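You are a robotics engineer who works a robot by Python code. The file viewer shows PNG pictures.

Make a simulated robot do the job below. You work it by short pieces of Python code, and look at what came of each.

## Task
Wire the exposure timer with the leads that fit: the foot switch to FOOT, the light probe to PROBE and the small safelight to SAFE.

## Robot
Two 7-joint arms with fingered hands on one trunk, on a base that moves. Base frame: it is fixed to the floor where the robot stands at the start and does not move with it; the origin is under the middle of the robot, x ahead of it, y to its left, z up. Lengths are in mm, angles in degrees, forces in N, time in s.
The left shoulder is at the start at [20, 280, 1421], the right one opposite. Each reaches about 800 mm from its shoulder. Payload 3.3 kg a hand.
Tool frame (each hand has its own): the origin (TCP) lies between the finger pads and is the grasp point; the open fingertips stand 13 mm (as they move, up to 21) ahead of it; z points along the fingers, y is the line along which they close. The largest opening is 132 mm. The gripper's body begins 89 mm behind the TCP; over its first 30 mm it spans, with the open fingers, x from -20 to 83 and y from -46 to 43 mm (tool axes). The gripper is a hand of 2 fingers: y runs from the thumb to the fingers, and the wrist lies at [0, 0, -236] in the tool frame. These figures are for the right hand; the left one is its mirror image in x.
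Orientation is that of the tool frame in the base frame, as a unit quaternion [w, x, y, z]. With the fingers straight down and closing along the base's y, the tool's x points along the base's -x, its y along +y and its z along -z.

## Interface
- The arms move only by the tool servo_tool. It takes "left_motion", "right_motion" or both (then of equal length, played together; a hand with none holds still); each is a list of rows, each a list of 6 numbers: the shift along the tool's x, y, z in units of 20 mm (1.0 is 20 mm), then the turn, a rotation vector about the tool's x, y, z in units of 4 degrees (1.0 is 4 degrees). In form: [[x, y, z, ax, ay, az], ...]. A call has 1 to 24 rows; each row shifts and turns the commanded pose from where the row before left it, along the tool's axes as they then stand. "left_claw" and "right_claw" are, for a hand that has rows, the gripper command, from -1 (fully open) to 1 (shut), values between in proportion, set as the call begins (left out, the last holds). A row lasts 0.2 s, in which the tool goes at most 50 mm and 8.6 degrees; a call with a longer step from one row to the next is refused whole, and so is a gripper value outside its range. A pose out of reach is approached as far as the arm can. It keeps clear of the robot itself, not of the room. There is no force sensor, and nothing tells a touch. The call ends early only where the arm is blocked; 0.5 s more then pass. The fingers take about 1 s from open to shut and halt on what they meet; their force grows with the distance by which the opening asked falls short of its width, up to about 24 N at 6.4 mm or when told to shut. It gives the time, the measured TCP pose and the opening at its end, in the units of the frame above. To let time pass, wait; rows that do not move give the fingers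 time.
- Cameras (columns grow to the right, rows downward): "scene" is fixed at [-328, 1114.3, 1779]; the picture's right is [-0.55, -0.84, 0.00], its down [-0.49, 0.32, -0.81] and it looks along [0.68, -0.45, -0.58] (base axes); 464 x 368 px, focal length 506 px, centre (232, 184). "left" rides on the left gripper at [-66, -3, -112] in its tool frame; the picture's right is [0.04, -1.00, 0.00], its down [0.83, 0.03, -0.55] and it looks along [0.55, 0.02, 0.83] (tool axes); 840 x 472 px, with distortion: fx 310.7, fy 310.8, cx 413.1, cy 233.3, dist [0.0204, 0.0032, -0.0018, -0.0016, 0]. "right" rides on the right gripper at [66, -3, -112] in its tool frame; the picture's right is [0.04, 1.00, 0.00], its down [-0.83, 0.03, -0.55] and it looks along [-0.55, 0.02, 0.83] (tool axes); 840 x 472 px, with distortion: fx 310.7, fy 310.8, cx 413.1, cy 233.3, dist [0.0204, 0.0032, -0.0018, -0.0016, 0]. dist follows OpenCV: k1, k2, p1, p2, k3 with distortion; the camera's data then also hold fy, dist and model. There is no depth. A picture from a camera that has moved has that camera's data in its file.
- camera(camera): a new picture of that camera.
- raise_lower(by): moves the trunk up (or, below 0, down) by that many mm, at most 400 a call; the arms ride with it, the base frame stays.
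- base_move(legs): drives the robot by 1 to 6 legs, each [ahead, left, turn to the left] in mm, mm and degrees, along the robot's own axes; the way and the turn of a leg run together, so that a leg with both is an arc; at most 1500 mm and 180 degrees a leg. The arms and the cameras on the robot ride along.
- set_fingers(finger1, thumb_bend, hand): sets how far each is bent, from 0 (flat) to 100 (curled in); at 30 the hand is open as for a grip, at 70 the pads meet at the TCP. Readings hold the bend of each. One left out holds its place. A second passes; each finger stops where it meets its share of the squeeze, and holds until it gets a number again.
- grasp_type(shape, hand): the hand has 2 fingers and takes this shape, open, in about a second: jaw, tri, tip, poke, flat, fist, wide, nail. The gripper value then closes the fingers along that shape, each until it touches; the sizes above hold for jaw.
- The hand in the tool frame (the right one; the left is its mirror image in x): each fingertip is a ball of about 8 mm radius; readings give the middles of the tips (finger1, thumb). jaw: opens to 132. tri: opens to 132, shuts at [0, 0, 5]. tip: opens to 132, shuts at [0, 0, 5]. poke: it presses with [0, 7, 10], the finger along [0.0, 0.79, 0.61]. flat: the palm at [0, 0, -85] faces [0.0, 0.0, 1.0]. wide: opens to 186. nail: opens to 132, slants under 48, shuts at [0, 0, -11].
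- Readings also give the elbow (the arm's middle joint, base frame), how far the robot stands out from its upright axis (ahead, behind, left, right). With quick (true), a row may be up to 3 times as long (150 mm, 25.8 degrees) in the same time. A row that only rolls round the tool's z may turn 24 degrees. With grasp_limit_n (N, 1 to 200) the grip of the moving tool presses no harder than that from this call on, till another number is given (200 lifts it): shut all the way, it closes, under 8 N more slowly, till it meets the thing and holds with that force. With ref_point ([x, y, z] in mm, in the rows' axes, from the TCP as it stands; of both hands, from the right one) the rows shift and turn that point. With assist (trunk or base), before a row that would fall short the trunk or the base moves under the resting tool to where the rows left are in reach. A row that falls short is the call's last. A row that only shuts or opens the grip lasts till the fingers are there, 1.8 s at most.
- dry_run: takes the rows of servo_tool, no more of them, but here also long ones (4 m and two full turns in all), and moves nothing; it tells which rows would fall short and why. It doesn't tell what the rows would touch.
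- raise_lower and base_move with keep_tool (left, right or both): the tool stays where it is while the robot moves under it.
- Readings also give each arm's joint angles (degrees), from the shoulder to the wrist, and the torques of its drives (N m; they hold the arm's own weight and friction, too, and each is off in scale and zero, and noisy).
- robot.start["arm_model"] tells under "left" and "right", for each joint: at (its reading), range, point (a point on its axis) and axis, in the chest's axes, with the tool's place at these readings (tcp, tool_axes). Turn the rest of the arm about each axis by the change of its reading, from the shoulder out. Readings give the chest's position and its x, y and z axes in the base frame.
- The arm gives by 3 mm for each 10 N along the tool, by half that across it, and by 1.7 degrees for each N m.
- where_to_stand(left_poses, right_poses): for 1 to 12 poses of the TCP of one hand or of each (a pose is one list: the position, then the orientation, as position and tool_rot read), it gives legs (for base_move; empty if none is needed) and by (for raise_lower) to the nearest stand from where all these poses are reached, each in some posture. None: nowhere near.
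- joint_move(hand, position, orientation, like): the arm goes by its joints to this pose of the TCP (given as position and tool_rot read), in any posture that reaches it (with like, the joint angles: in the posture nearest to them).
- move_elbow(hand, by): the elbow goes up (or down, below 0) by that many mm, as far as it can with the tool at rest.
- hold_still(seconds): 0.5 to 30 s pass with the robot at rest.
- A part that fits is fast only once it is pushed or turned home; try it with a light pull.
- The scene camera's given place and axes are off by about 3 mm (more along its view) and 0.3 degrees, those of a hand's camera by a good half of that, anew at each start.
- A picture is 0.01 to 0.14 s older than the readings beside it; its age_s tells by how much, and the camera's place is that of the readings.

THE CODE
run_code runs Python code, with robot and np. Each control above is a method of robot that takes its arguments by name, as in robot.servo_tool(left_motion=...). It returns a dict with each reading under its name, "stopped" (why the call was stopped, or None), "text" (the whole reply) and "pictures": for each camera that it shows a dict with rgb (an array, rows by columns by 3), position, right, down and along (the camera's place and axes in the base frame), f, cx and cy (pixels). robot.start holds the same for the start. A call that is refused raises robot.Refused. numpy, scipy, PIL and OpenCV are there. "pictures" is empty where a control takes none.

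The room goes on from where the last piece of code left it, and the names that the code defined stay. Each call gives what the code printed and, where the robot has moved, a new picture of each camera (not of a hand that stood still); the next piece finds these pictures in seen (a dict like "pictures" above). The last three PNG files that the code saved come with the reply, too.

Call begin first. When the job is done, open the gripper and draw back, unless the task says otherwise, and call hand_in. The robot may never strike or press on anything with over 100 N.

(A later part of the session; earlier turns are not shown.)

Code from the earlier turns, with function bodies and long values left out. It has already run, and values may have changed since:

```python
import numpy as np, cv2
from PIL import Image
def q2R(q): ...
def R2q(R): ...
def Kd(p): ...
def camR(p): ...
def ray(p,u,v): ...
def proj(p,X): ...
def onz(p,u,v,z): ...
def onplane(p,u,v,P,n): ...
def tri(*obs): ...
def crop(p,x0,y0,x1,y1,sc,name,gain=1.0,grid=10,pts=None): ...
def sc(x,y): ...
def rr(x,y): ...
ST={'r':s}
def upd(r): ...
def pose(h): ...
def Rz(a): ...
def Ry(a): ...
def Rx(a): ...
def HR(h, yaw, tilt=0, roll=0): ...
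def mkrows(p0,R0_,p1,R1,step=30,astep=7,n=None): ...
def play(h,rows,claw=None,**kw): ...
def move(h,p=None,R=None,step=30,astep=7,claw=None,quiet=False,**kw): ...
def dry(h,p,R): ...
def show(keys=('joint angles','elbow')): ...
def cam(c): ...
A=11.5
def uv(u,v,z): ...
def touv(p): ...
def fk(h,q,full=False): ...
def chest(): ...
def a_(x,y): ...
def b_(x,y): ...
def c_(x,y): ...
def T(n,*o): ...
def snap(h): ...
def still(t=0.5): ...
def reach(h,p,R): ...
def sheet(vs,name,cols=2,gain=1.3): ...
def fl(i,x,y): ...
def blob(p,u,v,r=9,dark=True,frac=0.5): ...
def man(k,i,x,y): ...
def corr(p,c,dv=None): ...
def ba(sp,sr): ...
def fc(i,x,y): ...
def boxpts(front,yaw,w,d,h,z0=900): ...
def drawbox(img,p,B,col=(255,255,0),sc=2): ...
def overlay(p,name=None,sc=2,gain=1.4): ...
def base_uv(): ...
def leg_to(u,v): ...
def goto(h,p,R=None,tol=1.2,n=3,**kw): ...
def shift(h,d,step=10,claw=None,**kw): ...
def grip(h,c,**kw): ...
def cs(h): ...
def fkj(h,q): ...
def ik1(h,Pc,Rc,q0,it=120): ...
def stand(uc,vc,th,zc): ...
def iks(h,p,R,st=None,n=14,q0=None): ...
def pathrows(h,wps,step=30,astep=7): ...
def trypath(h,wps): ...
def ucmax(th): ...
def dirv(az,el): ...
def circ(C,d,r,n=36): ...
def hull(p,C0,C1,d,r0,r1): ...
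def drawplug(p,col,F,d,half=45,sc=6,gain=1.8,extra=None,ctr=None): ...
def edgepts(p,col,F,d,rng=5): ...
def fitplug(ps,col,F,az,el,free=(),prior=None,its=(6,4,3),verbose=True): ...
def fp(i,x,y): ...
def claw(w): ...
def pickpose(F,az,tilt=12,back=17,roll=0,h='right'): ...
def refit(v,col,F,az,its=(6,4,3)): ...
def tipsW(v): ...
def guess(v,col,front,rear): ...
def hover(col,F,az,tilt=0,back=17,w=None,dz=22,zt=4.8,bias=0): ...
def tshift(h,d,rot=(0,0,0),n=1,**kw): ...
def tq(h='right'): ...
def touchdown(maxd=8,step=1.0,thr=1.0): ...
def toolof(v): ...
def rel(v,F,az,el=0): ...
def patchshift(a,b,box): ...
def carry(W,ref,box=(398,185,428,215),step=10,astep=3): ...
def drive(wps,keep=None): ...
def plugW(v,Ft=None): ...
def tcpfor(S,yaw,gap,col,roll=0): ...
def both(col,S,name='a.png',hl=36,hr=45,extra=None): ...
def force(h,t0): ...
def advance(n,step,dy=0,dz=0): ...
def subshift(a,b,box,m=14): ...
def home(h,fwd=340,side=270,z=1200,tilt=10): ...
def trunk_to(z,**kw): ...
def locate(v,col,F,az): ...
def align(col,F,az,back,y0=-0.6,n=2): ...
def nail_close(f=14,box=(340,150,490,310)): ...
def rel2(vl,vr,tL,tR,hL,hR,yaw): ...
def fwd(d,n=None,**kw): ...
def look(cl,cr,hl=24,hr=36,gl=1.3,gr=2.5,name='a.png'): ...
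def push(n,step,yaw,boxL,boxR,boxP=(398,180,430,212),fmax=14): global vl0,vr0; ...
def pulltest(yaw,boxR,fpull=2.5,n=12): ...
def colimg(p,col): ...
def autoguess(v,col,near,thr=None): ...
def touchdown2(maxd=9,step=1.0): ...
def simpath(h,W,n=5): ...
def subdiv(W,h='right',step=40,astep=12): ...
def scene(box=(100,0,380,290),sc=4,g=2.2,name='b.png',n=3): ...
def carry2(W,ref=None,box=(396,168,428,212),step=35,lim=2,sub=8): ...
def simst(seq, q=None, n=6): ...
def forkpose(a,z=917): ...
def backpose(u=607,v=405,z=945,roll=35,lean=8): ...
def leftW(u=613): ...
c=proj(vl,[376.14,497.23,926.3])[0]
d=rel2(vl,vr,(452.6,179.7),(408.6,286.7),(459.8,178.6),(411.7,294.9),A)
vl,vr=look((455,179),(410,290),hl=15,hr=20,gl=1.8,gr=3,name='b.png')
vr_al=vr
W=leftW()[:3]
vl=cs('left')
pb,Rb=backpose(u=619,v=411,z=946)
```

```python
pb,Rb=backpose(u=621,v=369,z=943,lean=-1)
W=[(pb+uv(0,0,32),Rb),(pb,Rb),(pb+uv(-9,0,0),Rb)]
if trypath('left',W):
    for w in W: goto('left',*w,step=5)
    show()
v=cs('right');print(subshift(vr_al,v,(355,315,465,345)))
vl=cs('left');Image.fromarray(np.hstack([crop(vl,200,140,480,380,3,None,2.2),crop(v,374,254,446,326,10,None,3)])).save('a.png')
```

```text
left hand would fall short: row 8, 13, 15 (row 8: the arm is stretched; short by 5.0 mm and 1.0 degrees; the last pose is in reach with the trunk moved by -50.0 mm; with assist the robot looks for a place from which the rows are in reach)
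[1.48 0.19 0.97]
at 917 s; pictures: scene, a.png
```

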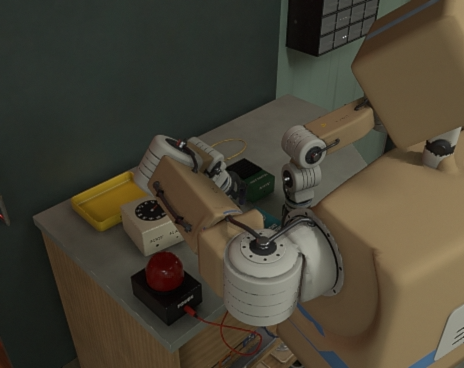

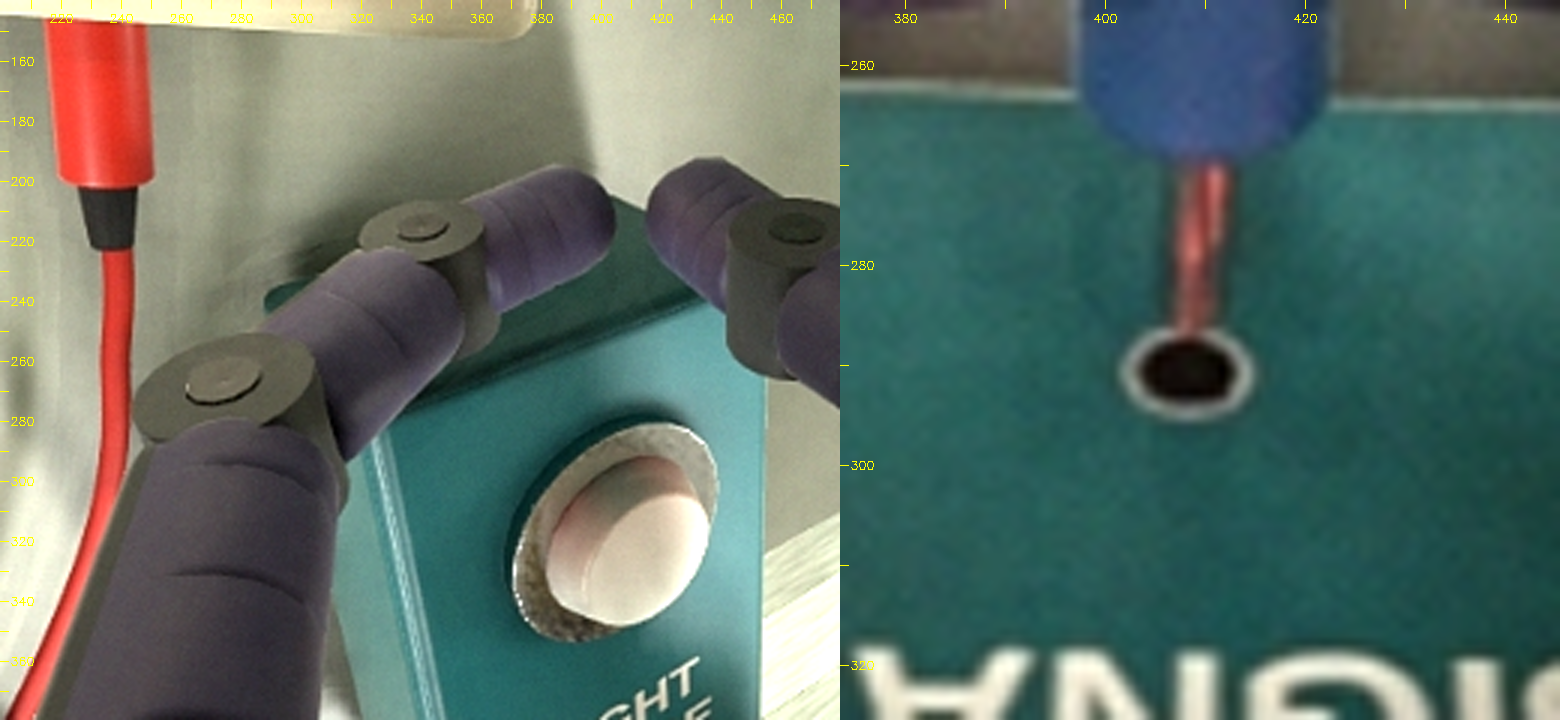

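```python
pl_,Rl_=toolof(vl)
def intool(px,x):
    o,r=ray(vl,*px);o=Rl_.T@(o-pl_);r=Rl_.T@r;return o+r*(x-o[0])/r[0]
K1=intool((341,214.5),-10.5);K2=intool((274,266),-12.5);print(K1,K2,intool((247,275),-12.5),intool((320,219),-10.5))
for roll,lean,v_,z_ in [(45,2,368,948),(48,0,368,950),(42,4,360,944)]:
    pb,Rb=backpose(u=619,v=v_,z=z_,roll=roll,lean=lean)
    print(roll,lean,[touv(pb+Rb@(K*np.array([-1,1,1]))).round(1) for K in (K1,K2)],touv(pb+Rb@np.array([-66,-3,-112])).round(),touv(pb+Rb@np.array([0,np.sign(K2[1])*46,-89])).round())
    W=[(pb+uv(0,0,32),Rb),(pb,Rb),(pb+uv(-7,0,0),Rb)];trypath('left',W)
```

```text
[-10.5   24.32 -12.82] [-12.5   37.04 -44.77] [-12.5   43.19 -48.37] [-10.5   31.54 -15.64]
45 2 [array([608.1, 394. , 939.6]), array([604.9, 425.5, 953.1])] [ 681.  447. 1031.] [616. 463. 978.]
every row is in reach
48 0 [array([608.5, 393.8, 940.5]), array([606.5, 426.1, 952.4])] [ 685.  449. 1027.] [619. 465. 975.]
every row is in reach
42 4 [array([607.6, 386.1, 936.7]), array([603.4, 416.8, 951.8])] [ 677.  436. 1032.] [613. 454. 979.]
every row is in reach
at 917 s; pictures: scene
```

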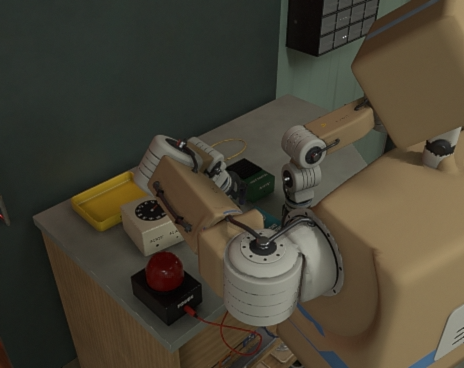

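```python
pb,Rb=backpose(u=620,v=358,z=940,roll=42,lean=4)
W=[(pb+uv(0,0,34),Rb),(pb,Rb)]
if trypath('left',W):
    for w in W: goto('left',*w,step=5)
    show()
    for i in range(2):
        shift('left',uv(-2.5,0,0));print(subshift(vr_al,cs('right'),(355,315,465,345)))
v=cs('right')
vl=cs('left');Image.fromarray(np.hstack([crop(vl,180,140,460,380,3,None,2.2),crop(v,374,254,446,326,10,None,3)])).save('a.png')
```

```text
every row is in reach
left at [536.1 474.7 974.3] uv [619.98 358.29 974.3 ] err [-0.08  0.28  0.3 ] rot [-0.23 -0.21  0.08] w 3.8
left at [535.1 473.3 937.7] uv [618.72 357.12 937.7 ] err [-1.08 -1.12 -2.3 ] rot [ 0.18 -0.13 -0.18] w 3.8
left [535.1, 473.3, 937.7] 3.8 [[76.3, -12.9, -128.4, 25.6, -13.2, 31.5, -93.2], [276.4, 744.8, 1240.6]]
right [342.1, 491.3, 920.8] 3.0 [[86.7, -2.2, -109.6, 81.8, -70.2, -1.1, 71.4], [287.4, 309.2, 1296.7]]
[-16.0, 559.8, -1.5] [-8.4, 559.2, 1322.4] [0.009, -0.0005, 1.0] [-607.0, 154.0] [615.0, 285.0, 342.0, 338.0] 925.6
left shift asked [-2.45 -0.5   0.  ] got [-2.4 -0.1 -0.1] at [532.7 473.2 937.6] w 3.8
[2.33 0.36 0.97]
left shift asked [-2.45 -0.5   0.  ] got [-2.7  0.1  0.9] at [530.  473.3 938.5] w 3.8
[2.73 0.56 0.96]
at 927 s; pictures: scene, left, a.png
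```

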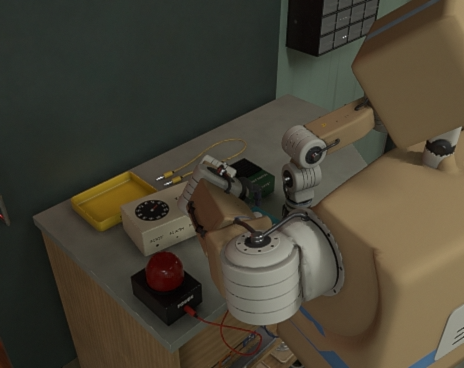

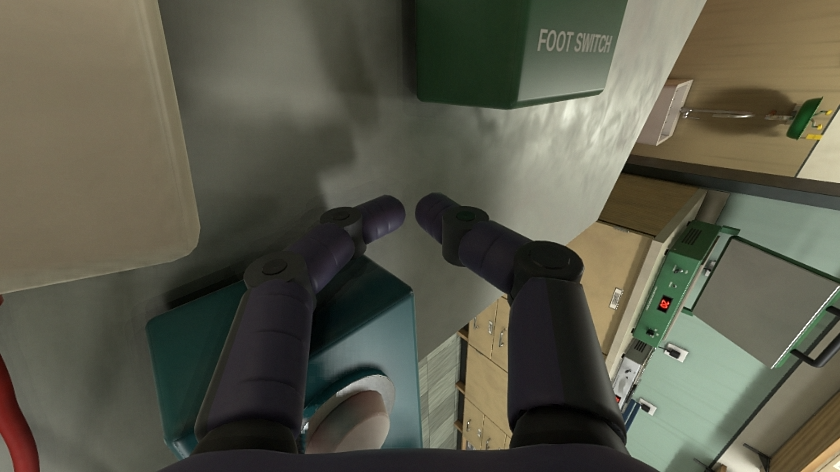

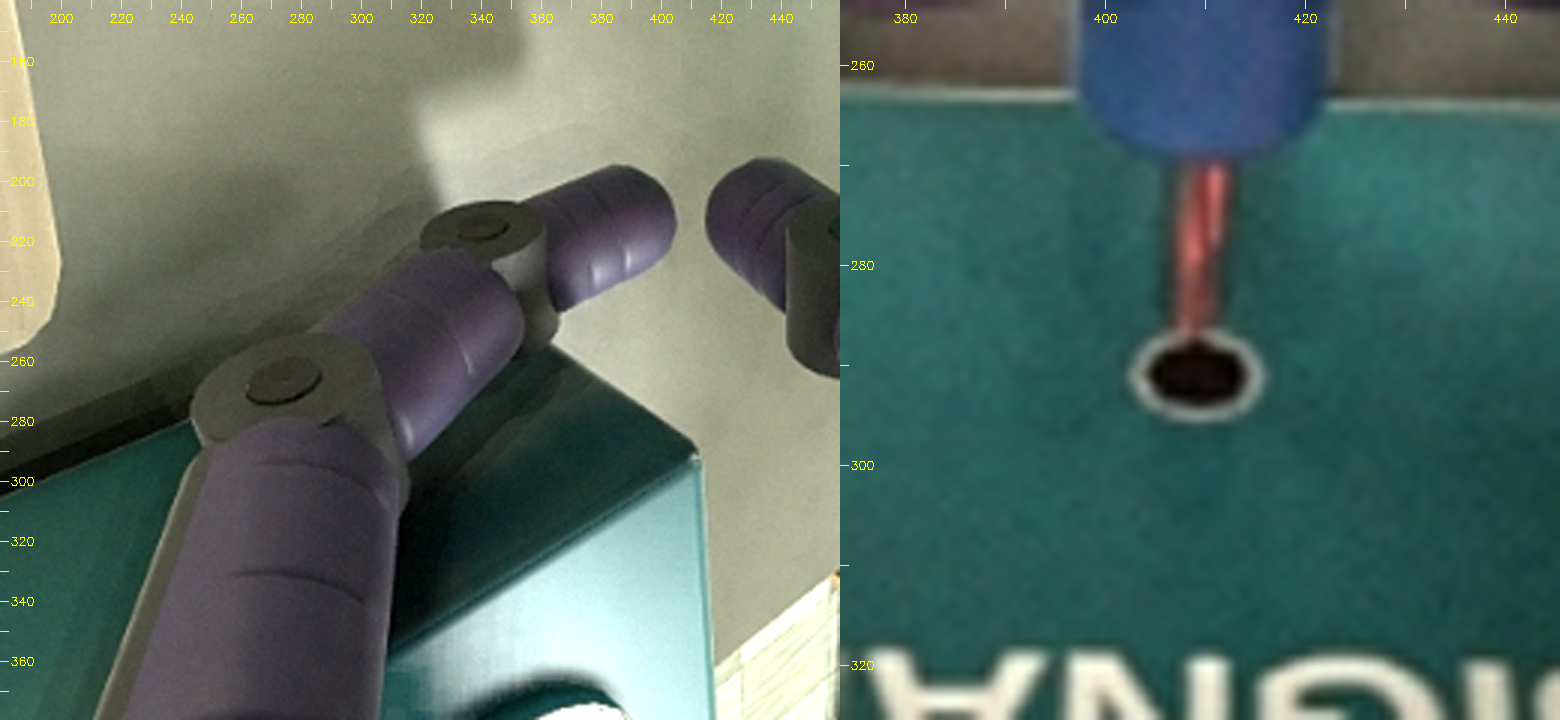

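```python
T0=np.mean([ (still(0.5),tq('right'))[1] for i in range(2)],0)
vl0,vr0=cs('left'),cs('right')
push(5,2,A,(372,270,424,330),(355,315,465,345),fmax=5)
vl,vr=look((390,290),(410,280),hl=45,hr=24,gl=1.8,gr=3,name='b.png')
```

```text
F [ 0.4 -0.  -0.1] box(L) [ 0.07 -0.01  1.  ] label(R) [-2.27 -4.33  0.98] plug [ 0.04 -0.16  0.99]
F [-0.   0.4 -0.6] box(L) [-0.06  0.13  1.  ] label(R) [-1.25 -8.18  0.97] plug [-0.01 -0.12  0.98]
F [-1.1 -0.7  0.1] box(L) [-0.23 -0.09  1.  ] label(R) [ -1.23 -10.52   0.92] plug [-0.   -0.37  0.98]
F [-2.2 -1.2  0.9] box(L) [-0.75 -0.7   1.  ] label(R) [ -1.41 -12.14   0.9 ] plug [-0.02 -0.42  0.96]
F [-2.8 -0.4  1.5] box(L) [ 0.12 -0.32  1.  ] label(R) [ -0.73 -17.06   0.87] plug [ 0.03 -0.61  0.97]
at 931 s; pictures: scene, right, b.png
```

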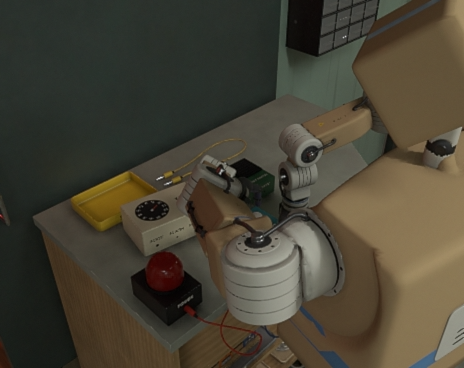

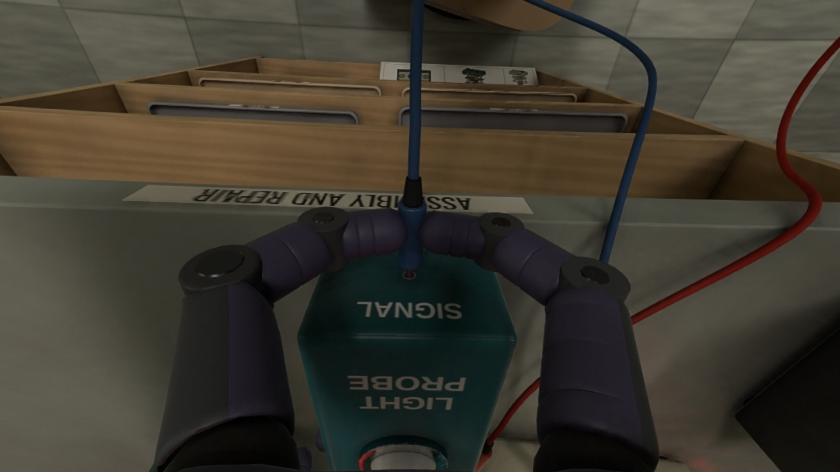

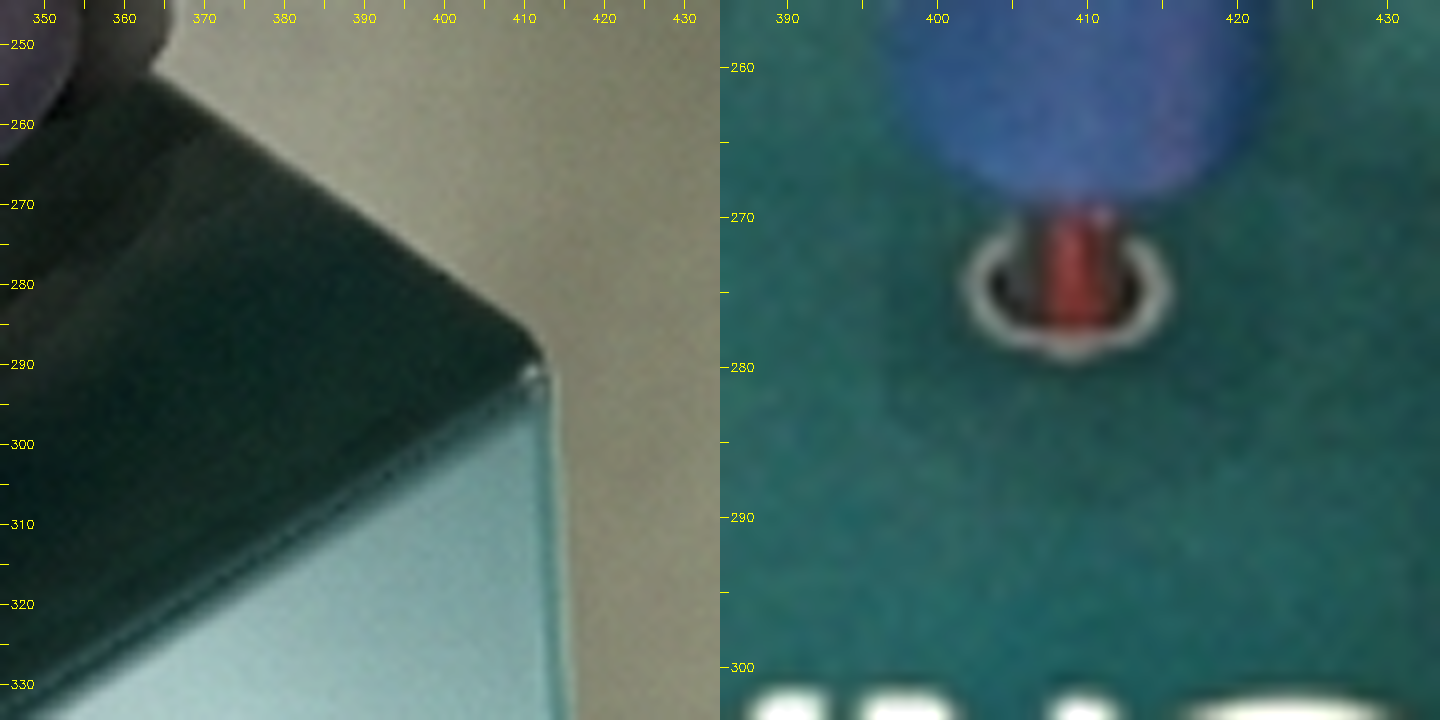

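```python
vr0=vr
push(12,2,A,(372,270,424,330),(355,297,465,324),fmax=11)
vl,vr=look((390,290),(410,275),hl=45,hr=36,gl=1.8,gr=3,name='b.png')
```

```text
F [-3.6 -0.8 -0.1] box(L) [-0.55 -1.05  1.  ] label(R) [-0.53 -1.69  0.97] plug [-0.   -1.42  0.98]
F [-5.7 -0.7  2.3] box(L) [-0.6  -1.37  1.  ] label(R) [-0.32 -2.82  0.98] plug [ 0.09 -2.23  0.96]
F [-8.7 -0.7  1.3] box(L) [-1.21 -2.63  1.  ] label(R) [-0.29 -7.6   0.96] plug [ 0.43 -1.09  0.91]
F [-6.9 -1.3  1.4] box(L) [-0.77 -2.31  0.99] label(R) [ -0.76 -12.38   0.92] plug [ 0.41 -1.94  0.89]
F [-8.3 -1.6  1.5] box(L) [-0.72 -1.82  0.99] label(R) [ -0.67 -15.47   0.9 ] plug [ 0.26 -1.86  0.9 ]
F [-10.8  -0.3   3. ] box(L) [-0.76 -4.34  0.99] label(R) [ -0.21 -15.52   0.89] plug [ 0.21 -2.7   0.89]
F [-11.6  -0.2   2.8] box(L) [-1.03 -7.1   0.99] label(R) [  0.12 -16.11   0.91] plug [ 0.25 -4.11  0.86]
at 935 s; pictures: scene, right, b.png
```

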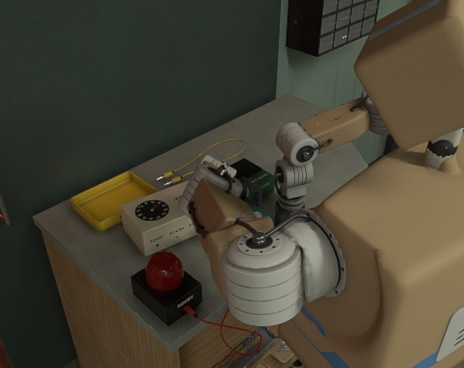

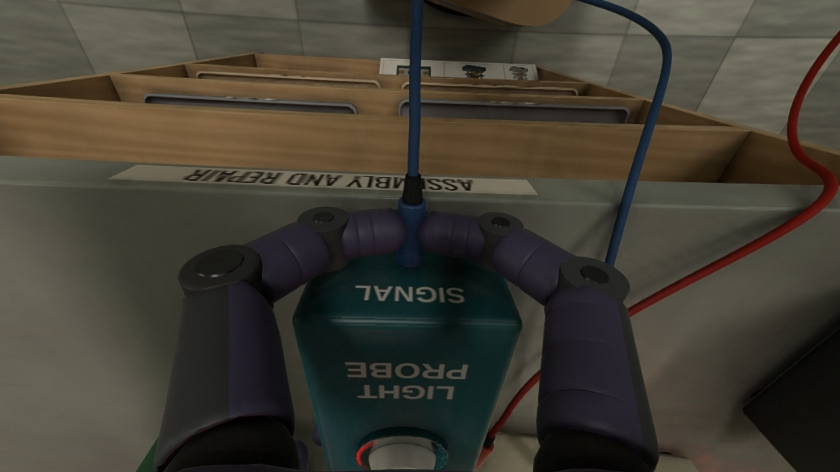

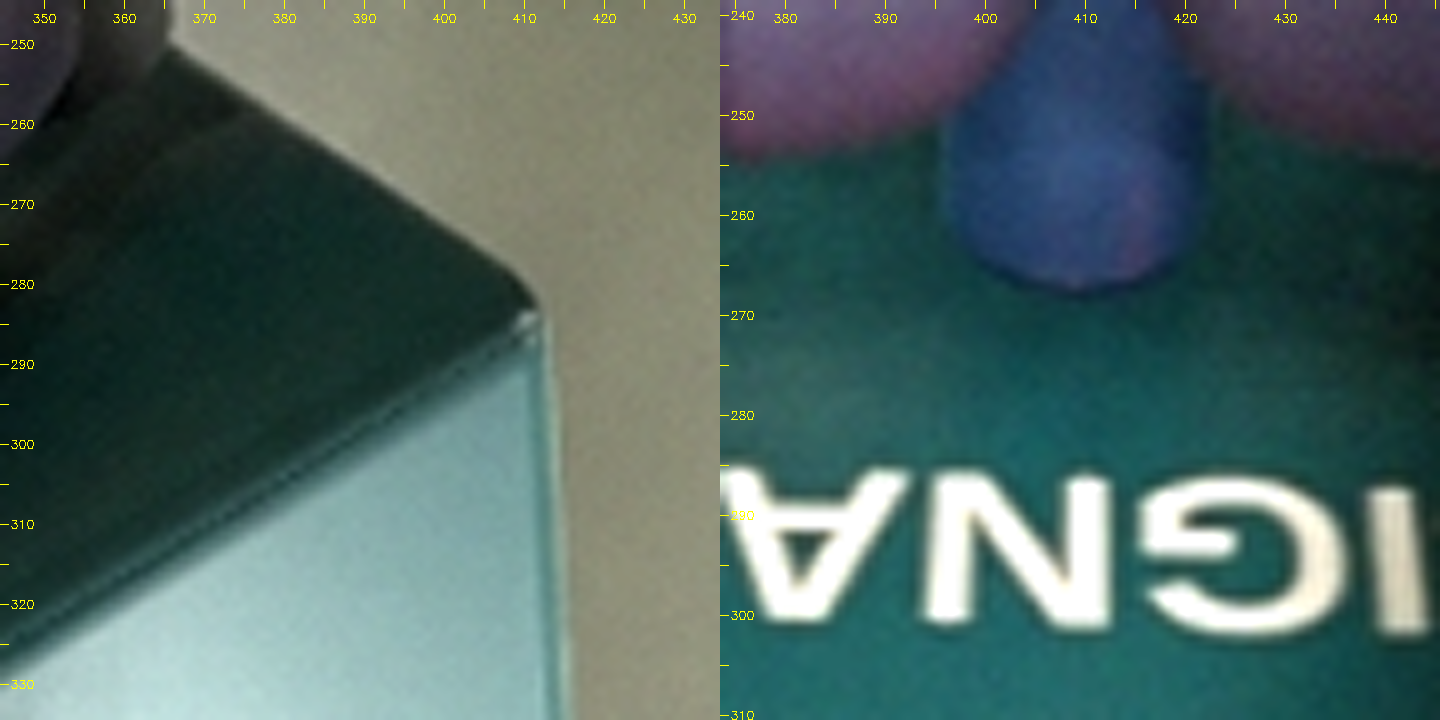

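```python
r0=cs('right');l0=cs('left')
for i in range(10):
    tshift('right',[1.3,0,0]);f=Rz(-A)@force('right',T0);v=cs('right');s2=subshift(r0,v,(355,281,465,306));s1=subshift(l0,cs('left'),(372,265,424,325),m=20)
    print('F',f.round(1),'label',s2,'plug',subshift(r0,v,(398,180,430,212)),'probe(L)',s1)
    if f[0]>3.5 or s1[1]>11 or s2[1]>3: break
vl,vr=look((390,290),(410,275),hl=45,hr=36,gl=1.8,gr=3,name='b.png')
```

```text
F [-9.5 -0.5  2.6] label [-0.06  0.08  1.  ] plug [-0.02 -0.06  1.  ] probe(L) [0.29 0.11 1.  ]
F [-5.9 -0.3  2.3] label [0.01 0.11 1.  ] plug [-0.02 -0.1   1.  ] probe(L) [0.19 0.35 1.  ]
F [-2.4  0.4 -0.2] label [ 0.14 -0.39  0.98] plug [ 0.01 -0.14  0.99] probe(L) [1.04 2.01 1.  ]
F [2.1 0.8 0.3] label [0.56 0.01 0.98] plug [0.09 0.11 0.99] probe(L) [1.16 2.67 1.  ]
F [ 5.   1.6 -0.1] label [0.74 0.47 0.97] plug [0.08 0.66 0.98] probe(L) [1.01 3.46 1.  ]
at 937 s; pictures: scene, b.png
```

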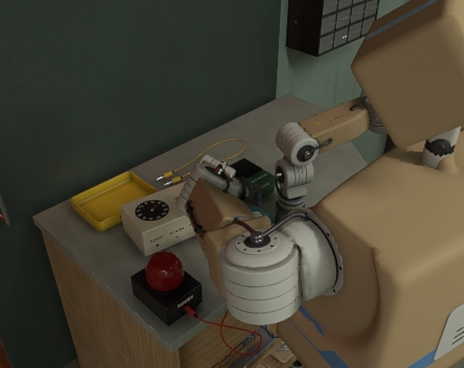

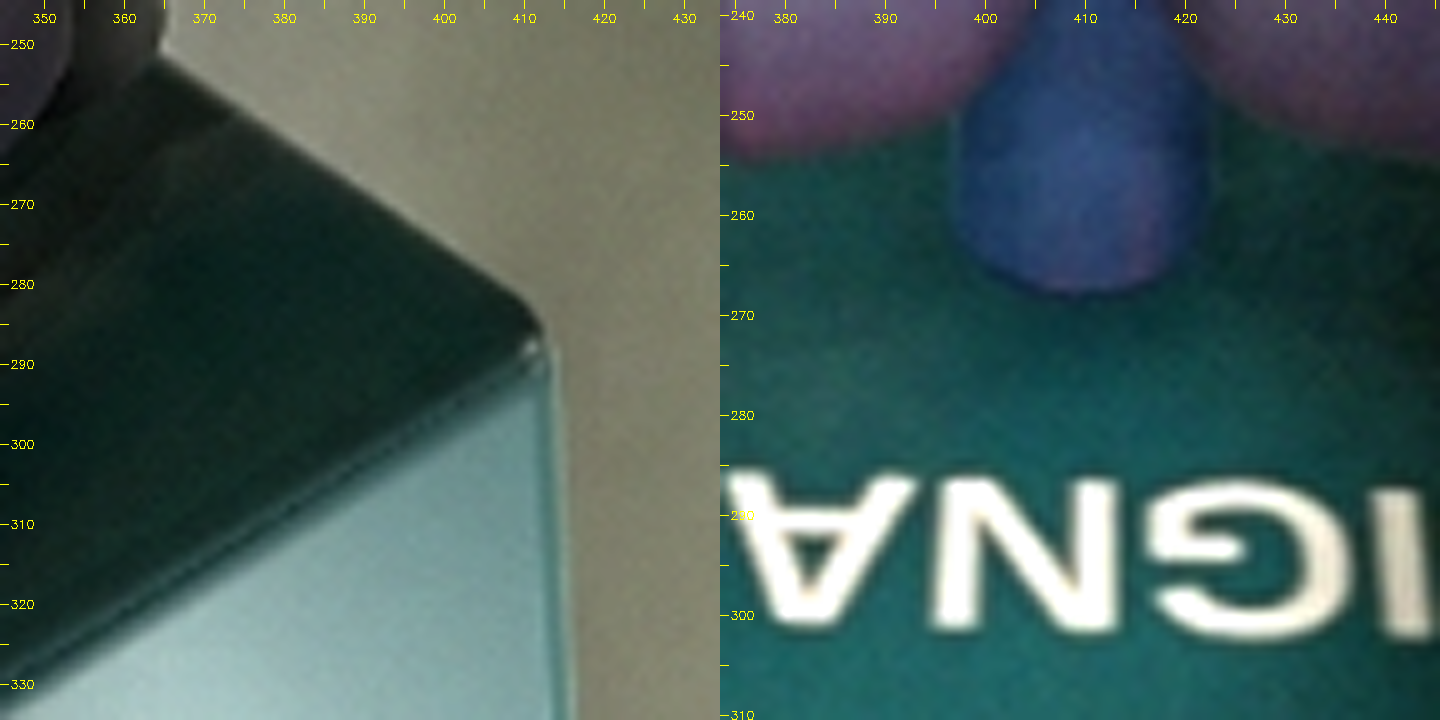

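```python
tshift('right',[-2.3,0,0]);print(Rz(-A)@force('right',T0))
grip('right',claw(22));va=cs('right')
shift('right',[0,0,14],step=3)
shift('right',uv(-10,-10,80),step=10)
shift('left',uv(4,2,3));shift('left',uv(0,25,75),step=8)
W=[(uv(590,500,1070),backpose(roll=38,lean=12)[1]),(uv(500,570,1085),HR('left',A-115,35)),(uv(440,545,1020),HR('left',A-88,42))]
if trypath('left',W): play('left',pathrows('left',W,step=15,astep=6))
grip('left',claw(70))
vl=cs('left');c=proj(vl,[376,497,927])[0]
Image.fromarray(np.hstack([crop(va,330,160,490,320,4,None,2.3),crop(vl,c[0]-50,c[1]-40,c[0]+30,c[1]+40,8,None,1.6)[:640]])).save('a.png')
```

```text
[0.49 0.63 2.22]
width 23.0 [[0.0, 18.9, -11.0], [0.9, -20.6, -11.3]] [69.0, 53.0]
right shift asked [ 0.  0. 14.] got [ 0.   0.2 14.3] at [362.9 496.5 933.4] w 23.2
right shift asked [ -7.81 -11.79  80.  ] got [ -9.8 -11.6  81.5] at [ 353.1  484.9 1014.9] w 23.2
left shift asked [3.52 2.76 3.  ] got [3.7 3.  2.3] at [533.1 475.2 940.7] w 4.1
left shift asked [-4.98 24.5  75.  ] got [-3.4 23.7 75.9] at [ 529.7  498.9 1016.6] w 4.1
every row is in reach
width 70.5 [[-0.4, 42.8, 4.4], [-0.1, -43.8, 5.2]] [49.0, 49.0]
at 955 s; pictures: scene, right, left, a.png
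```

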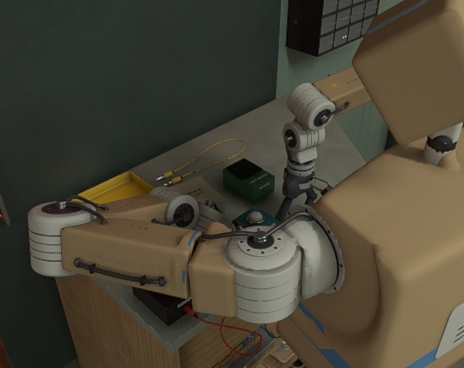

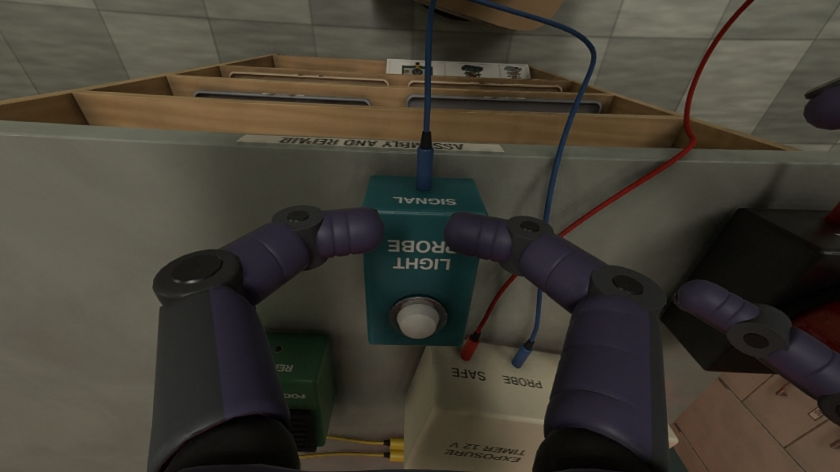

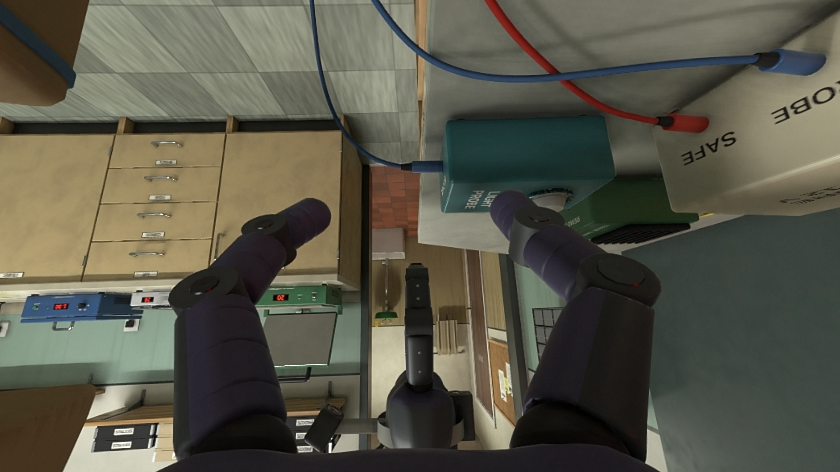

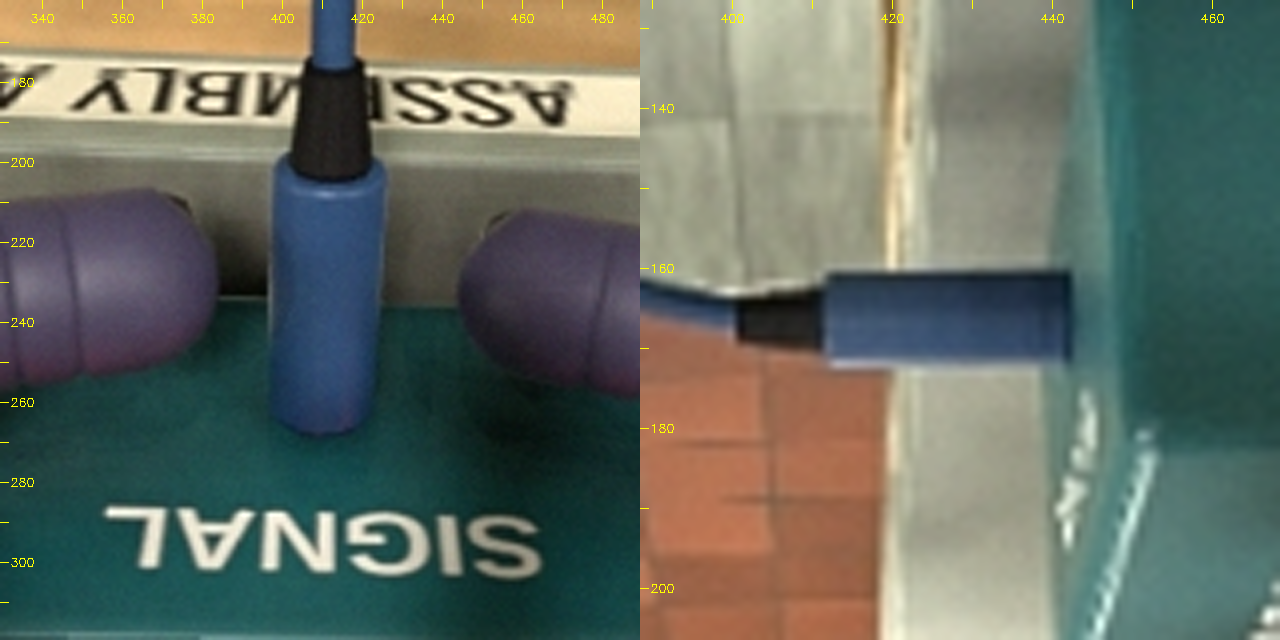

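```python
shift('left',uv(0,30,70),step=15);shift('right',[0,0,60],step=15)
drive([(-20,555,-13),(-20,555,0)]);trunk_to(1420)
home('left',z=1270);home('right',z=1270)
drive([(-20,170,0),(-20,170,89)]);show()
scene((80,110,400,368),4,n=1)
```

```text
left shift asked [-5.98 29.4  70.  ] got [-4.8 28.1 71.1] at [ 315.8  651.9 1089.1] w 70.6
right shift asked [ 0.  0. 60.] got [ 2.  -2.6 58.1] at [ 355.1  483.3 1073.2] w 23.2
base [-17.2  555.99 -13.2 ] tool [ 330.63  406.24 1073.1 ] [113.4, 0.5, -110.1, 91.9, -69.3, 22.2, 78.5] 23.2 t 960.1
base [-13.69 555.68   0.1 ] tool [ 355.71  487.88 1072.7 ] [113.4, 0.6, -110.0, 92.1, -69.3, 22.2, 78.5] 23.2 t 961.4
every row is in reach
every row is in reach
base [-22.88 155.38   0.9 ] tool [ 323.93 -117.23 1268.1 ] [140.4, 40.6, -117.6, 128.3, -71.7, 23.5, 84.1] 23.2 t 971.4
base [-17.48 169.39  86.8 ] tool [ 272.52  494.29 1267.7 ] [140.4, 40.5, -117.6, 128.3, -71.7, 23.5, 84.1] 23.2 t 975.7
left [-367.6, 461.4, 1270.4] 70.6 [[134.9, 41.7, -109.4, 127.6, -78.1, 22.9, 83.6], [-528.6, 288.4, 1580.6]]
right [168.5, 538.7, 1267.7] 23.2 [[140.4, 40.5, -117.6, 128.3, -71.7, 23.5, 84.1], [366.0, 406.8, 1597.5]]
[-50.9, 162.5, 98.3] [-52.1, 164.3, 1419.1] [-0.0009, 0.0035, 1.0] [-702.0, 59.0] [355.0, 309.0, 523.0, 520.0] 975.7
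at 976 s; pictures: scene, right, left, b.png
```

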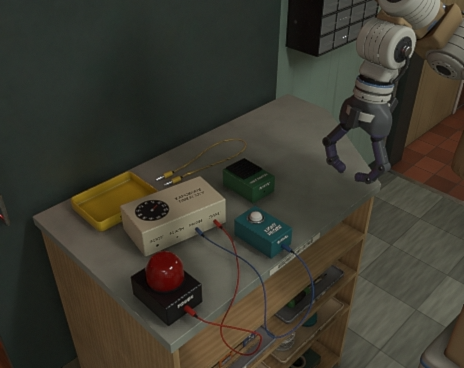

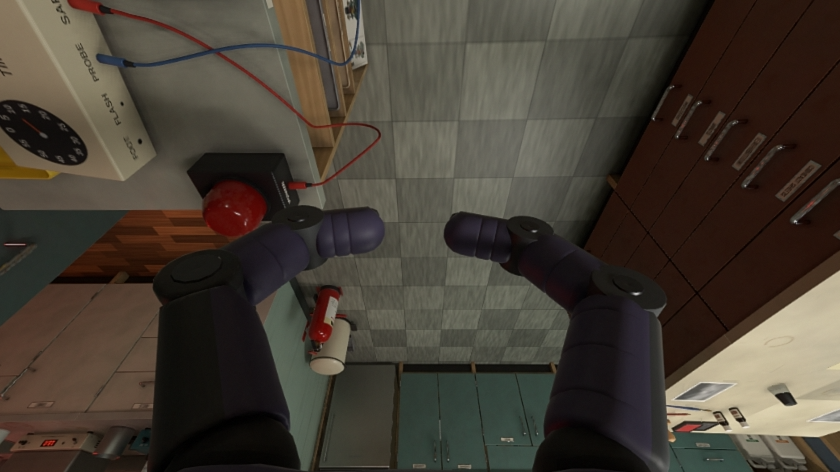

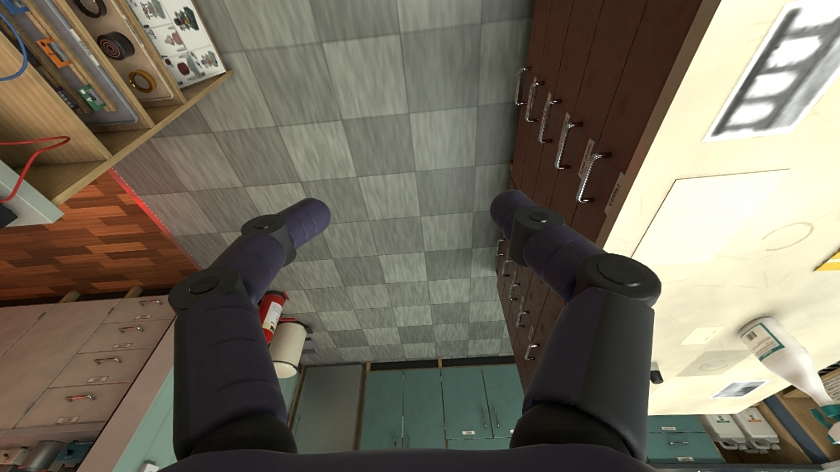

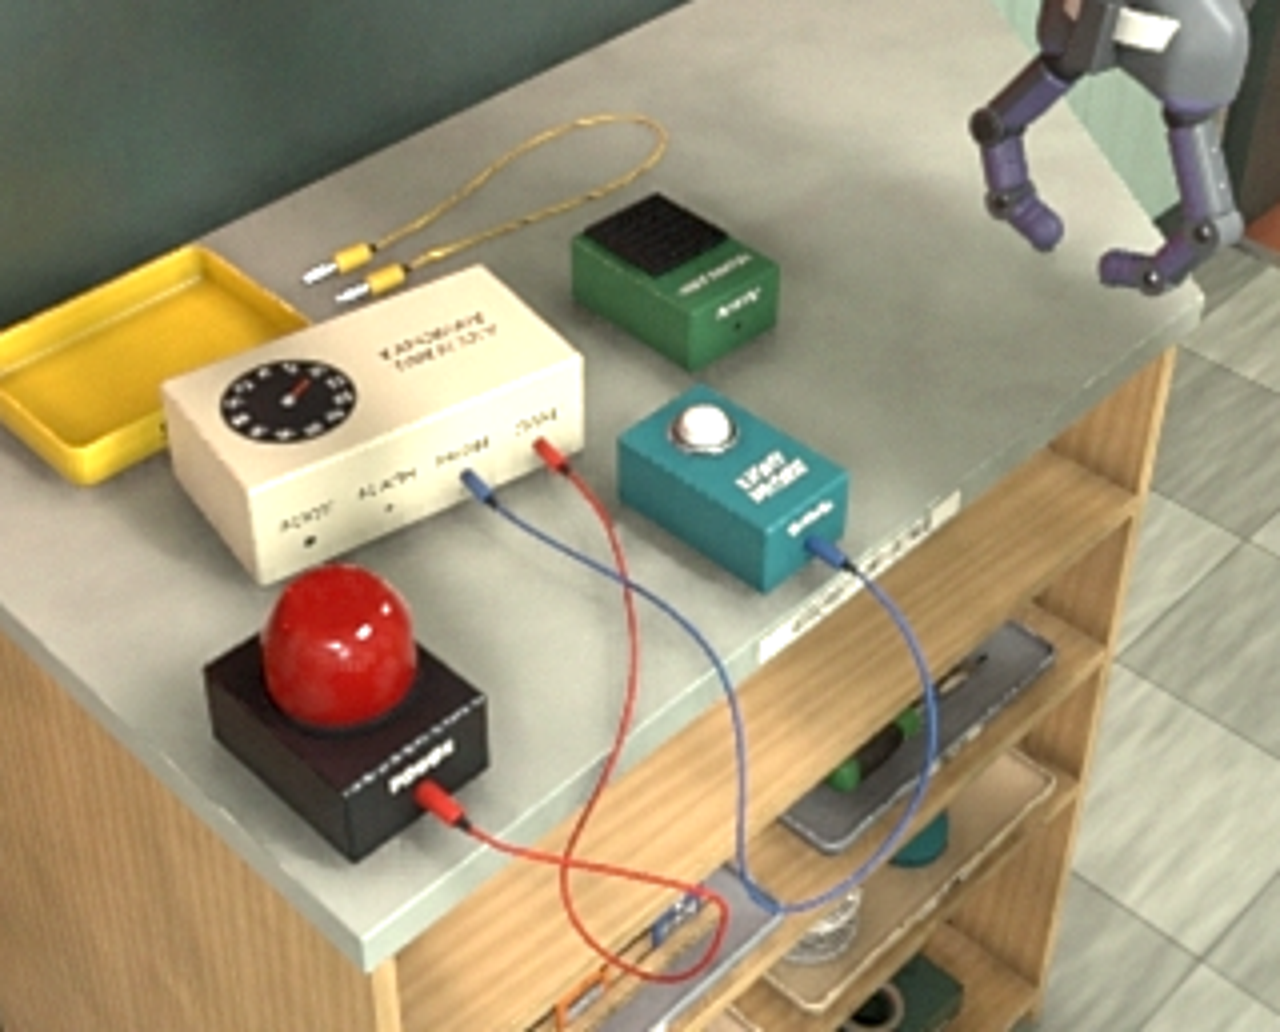

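```python
drive([(120,185,89),(168,185,89)])
upd(robot.grasp_type(shape='jaw',hand='right'));grip('right',claw(24))
R=HR('right',A+88,0)
W=[(uv(580,500,1110),R),(uv(700,460,1050),R),(uv(820,400,1020),R),(uv(890,400,985),R)]
if trypath('right',W): play('right',pathrows('right',W,step=20,astep=6))
show();v=cs('right')
Y1=locate(v,'yel',uv(898.5,420,907.5),98.6);Y2=locate(v,'yel',uv(938,417,907.5),97.6)
Image.fromarray(np.hstack([drawplug(v,'yel',Y[0],dirv(Y[1],0),90,4,extra=[Y[2]]) for Y in (Y1,Y2)])).save('a.png')
```

```text
base [123.89 189.1   89.  ] tool [ 400.45  521.23 1267.7 ] [140.4, 40.6, -117.7, 128.3, -71.7, 23.5, 84.1] 23.2 t 977.5
base [169.19 183.55  89.  ] tool [ 445.41  516.47 1267.6 ] [140.4, 40.6, -117.6, 128.3, -71.7, 23.5, 84.1] 23.2 t 979.1
width 23.6 [[0.1, 20.8, 4.7], [0.1, -20.6, 5.4]] [63.0, 63.0]
every row is in reach
left [-198.4, 497.5, 1270.8] 70.6 [[135.7, 41.7, -109.2, 127.0, -78.6, 23.9, 82.9], [-354.4, 313.4, 1576.7]]
right [791.4, 569.3, 982.5] 23.6 [[77.3, 72.3, -126.2, 41.3, -50.6, 31.4, -17.3], [648.7, 429.1, 1374.8]]
[129.0, 213.6, 100.5] [130.1, 212.3, 1414.1] [0.001, 0.004, 1.0] [-697.0, 63.0] [355.0, 308.0, 519.0, 781.0] 990.8
yel F [797.88 587.54 907.52] uv [899.   416.68 907.52] az 95.6 el -0.0 [] medres 0.15 [96]
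yel F [835.94 595.12 907.48] uv [937.81 416.51 907.48] az 97.0 el 0.0 [] medres 0.06 [92]
at 991 s; pictures: scene, right, left, a.png
```

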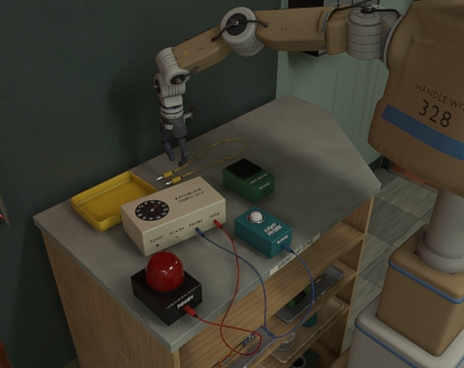

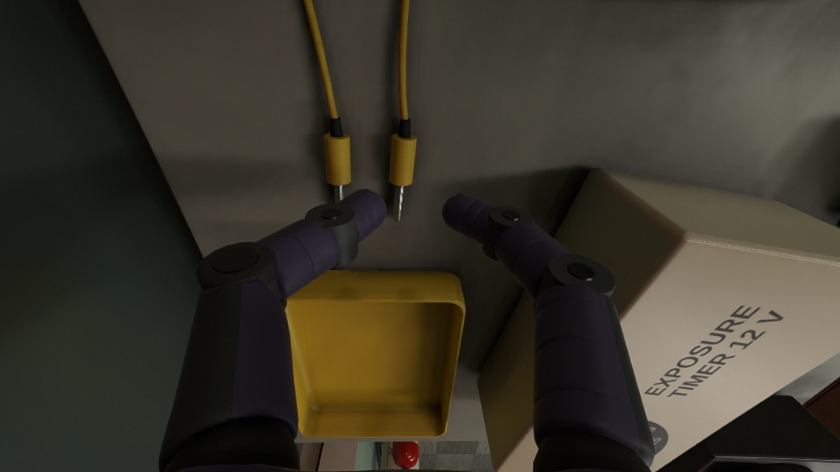

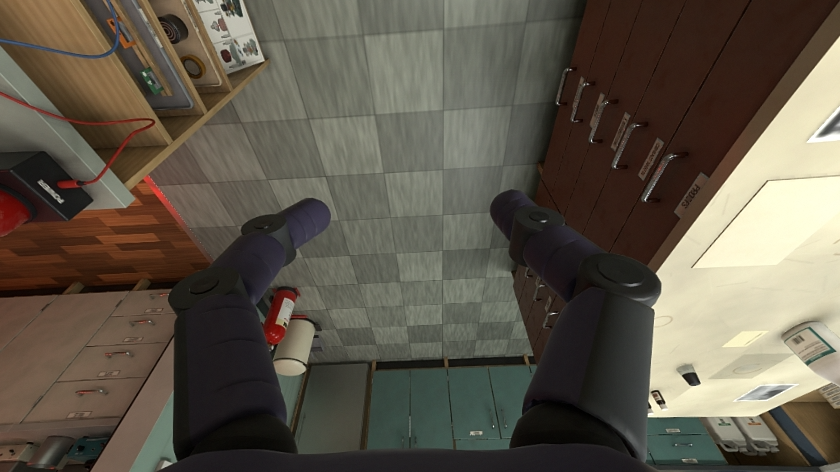

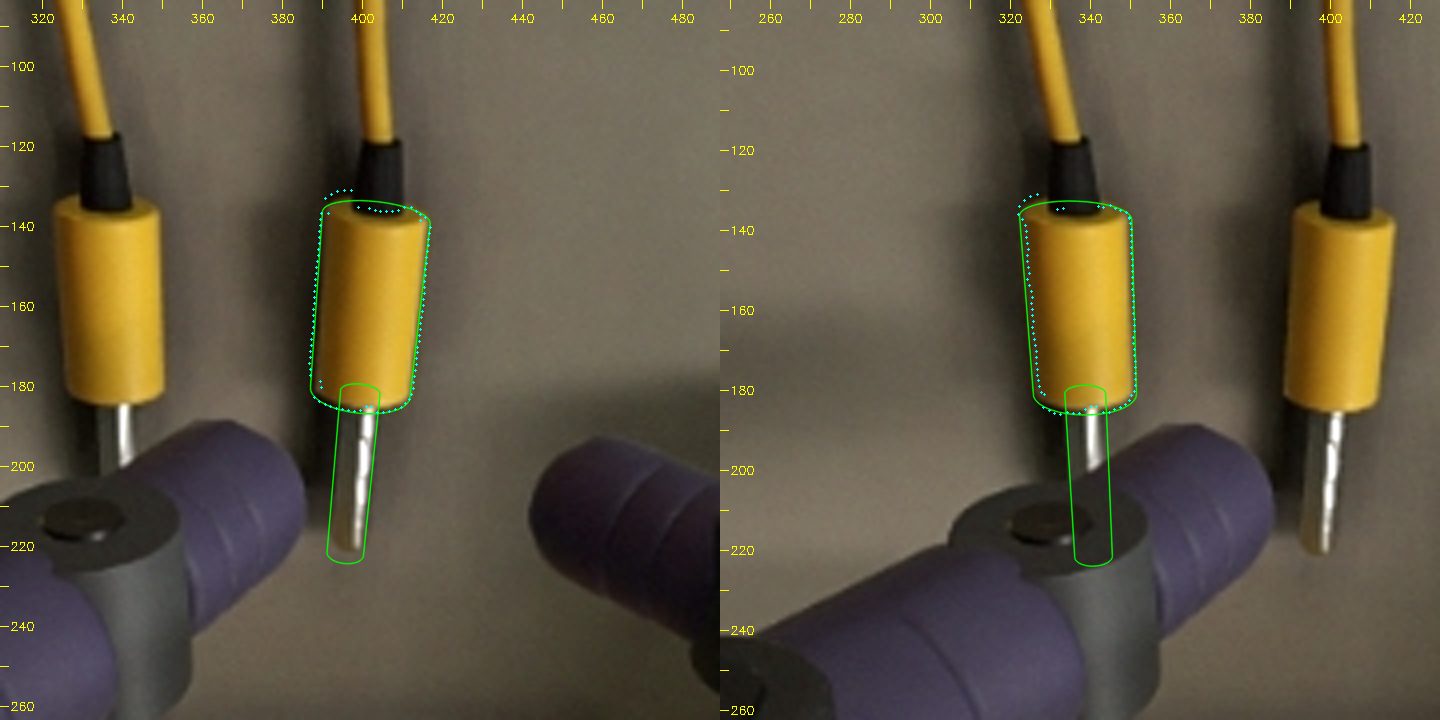

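```python
trunk_to(1345,keep_tool='right');show()
F1,az1=Y1[0],Y1[1]
grip('right',claw(21))
Pt=F1-13*dirv(az1,0);R=HR('right',az1,0)
goto('right',[Pt[0],Pt[1],938],R,step=10)
v=cs('right');F1,az1,E=locate(v,'yel',F1,az1);Ft,dt=rel(v,F1,az1);print(Ft,dt,ST['r']['right_fingertips'])
Image.fromarray(drawplug(v,'yel',F1,dirv(az1,0),110,4,extra=[E])).save('a.png');show()
```

```text
left [-199.6, 498.6, 1202.2] 70.6 [[130.5, 42.8, -102.5, 127.1, -83.6, 22.6, 82.8], [-360.7, 320.3, 1496.1]]
right [791.2, 568.7, 982.5] 23.6 [[94.7, 77.9, -122.8, 44.6, -69.9, 20.7, -28.8], [656.8, 415.6, 1342.4]]
[129.0, 213.6, 100.5] [129.1, 213.4, 1348.6] [0.0005, 0.0057, 1.0] [-628.0, 133.0] [354.0, 308.0, 521.0, 781.0] 992.5
width 20.4 [[0.2, 15.7, 4.9], [-0.2, -17.9, 4.5]] [65.0, 63.0]
right at [799.  575.  938.2] uv [897.6  404.16 938.2 ] err [-0.15  0.4   0.2 ] rot [-0.15 -0.33 -0.16] w 20.8
yel F [796.42 587.24 907.56] uv [897.51 416.67 907.56] az 96.0 el -0.0 [] medres 0.22 [108]
[-11.19   1.12  29.97] [-1.    0.01 -0.  ] [[-0.8, 17.5, 4.9], [0.5, -19.5, 4.1]]
left [-199.7, 498.7, 1201.9] 70.6 [[130.5, 42.8, -102.5, 127.1, -83.6, 22.6, 82.9], [-360.7, 320.3, 1496.1]]
right [799.0, 575.0, 938.2] 20.8 [[79.0, 71.3, -122.5, 35.8, -58.2, 30.8, -20.3], [642.6, 441.0, 1310.7]]
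[129.0, 213.6, 100.5] [129.0, 213.5, 1348.6] [0.0005, 0.0058, 1.0] [-628.0, 133.0] [354.0, 308.0, 521.0, 789.0] 995.6
at 996 s; pictures: scene, right, left, a.png
```

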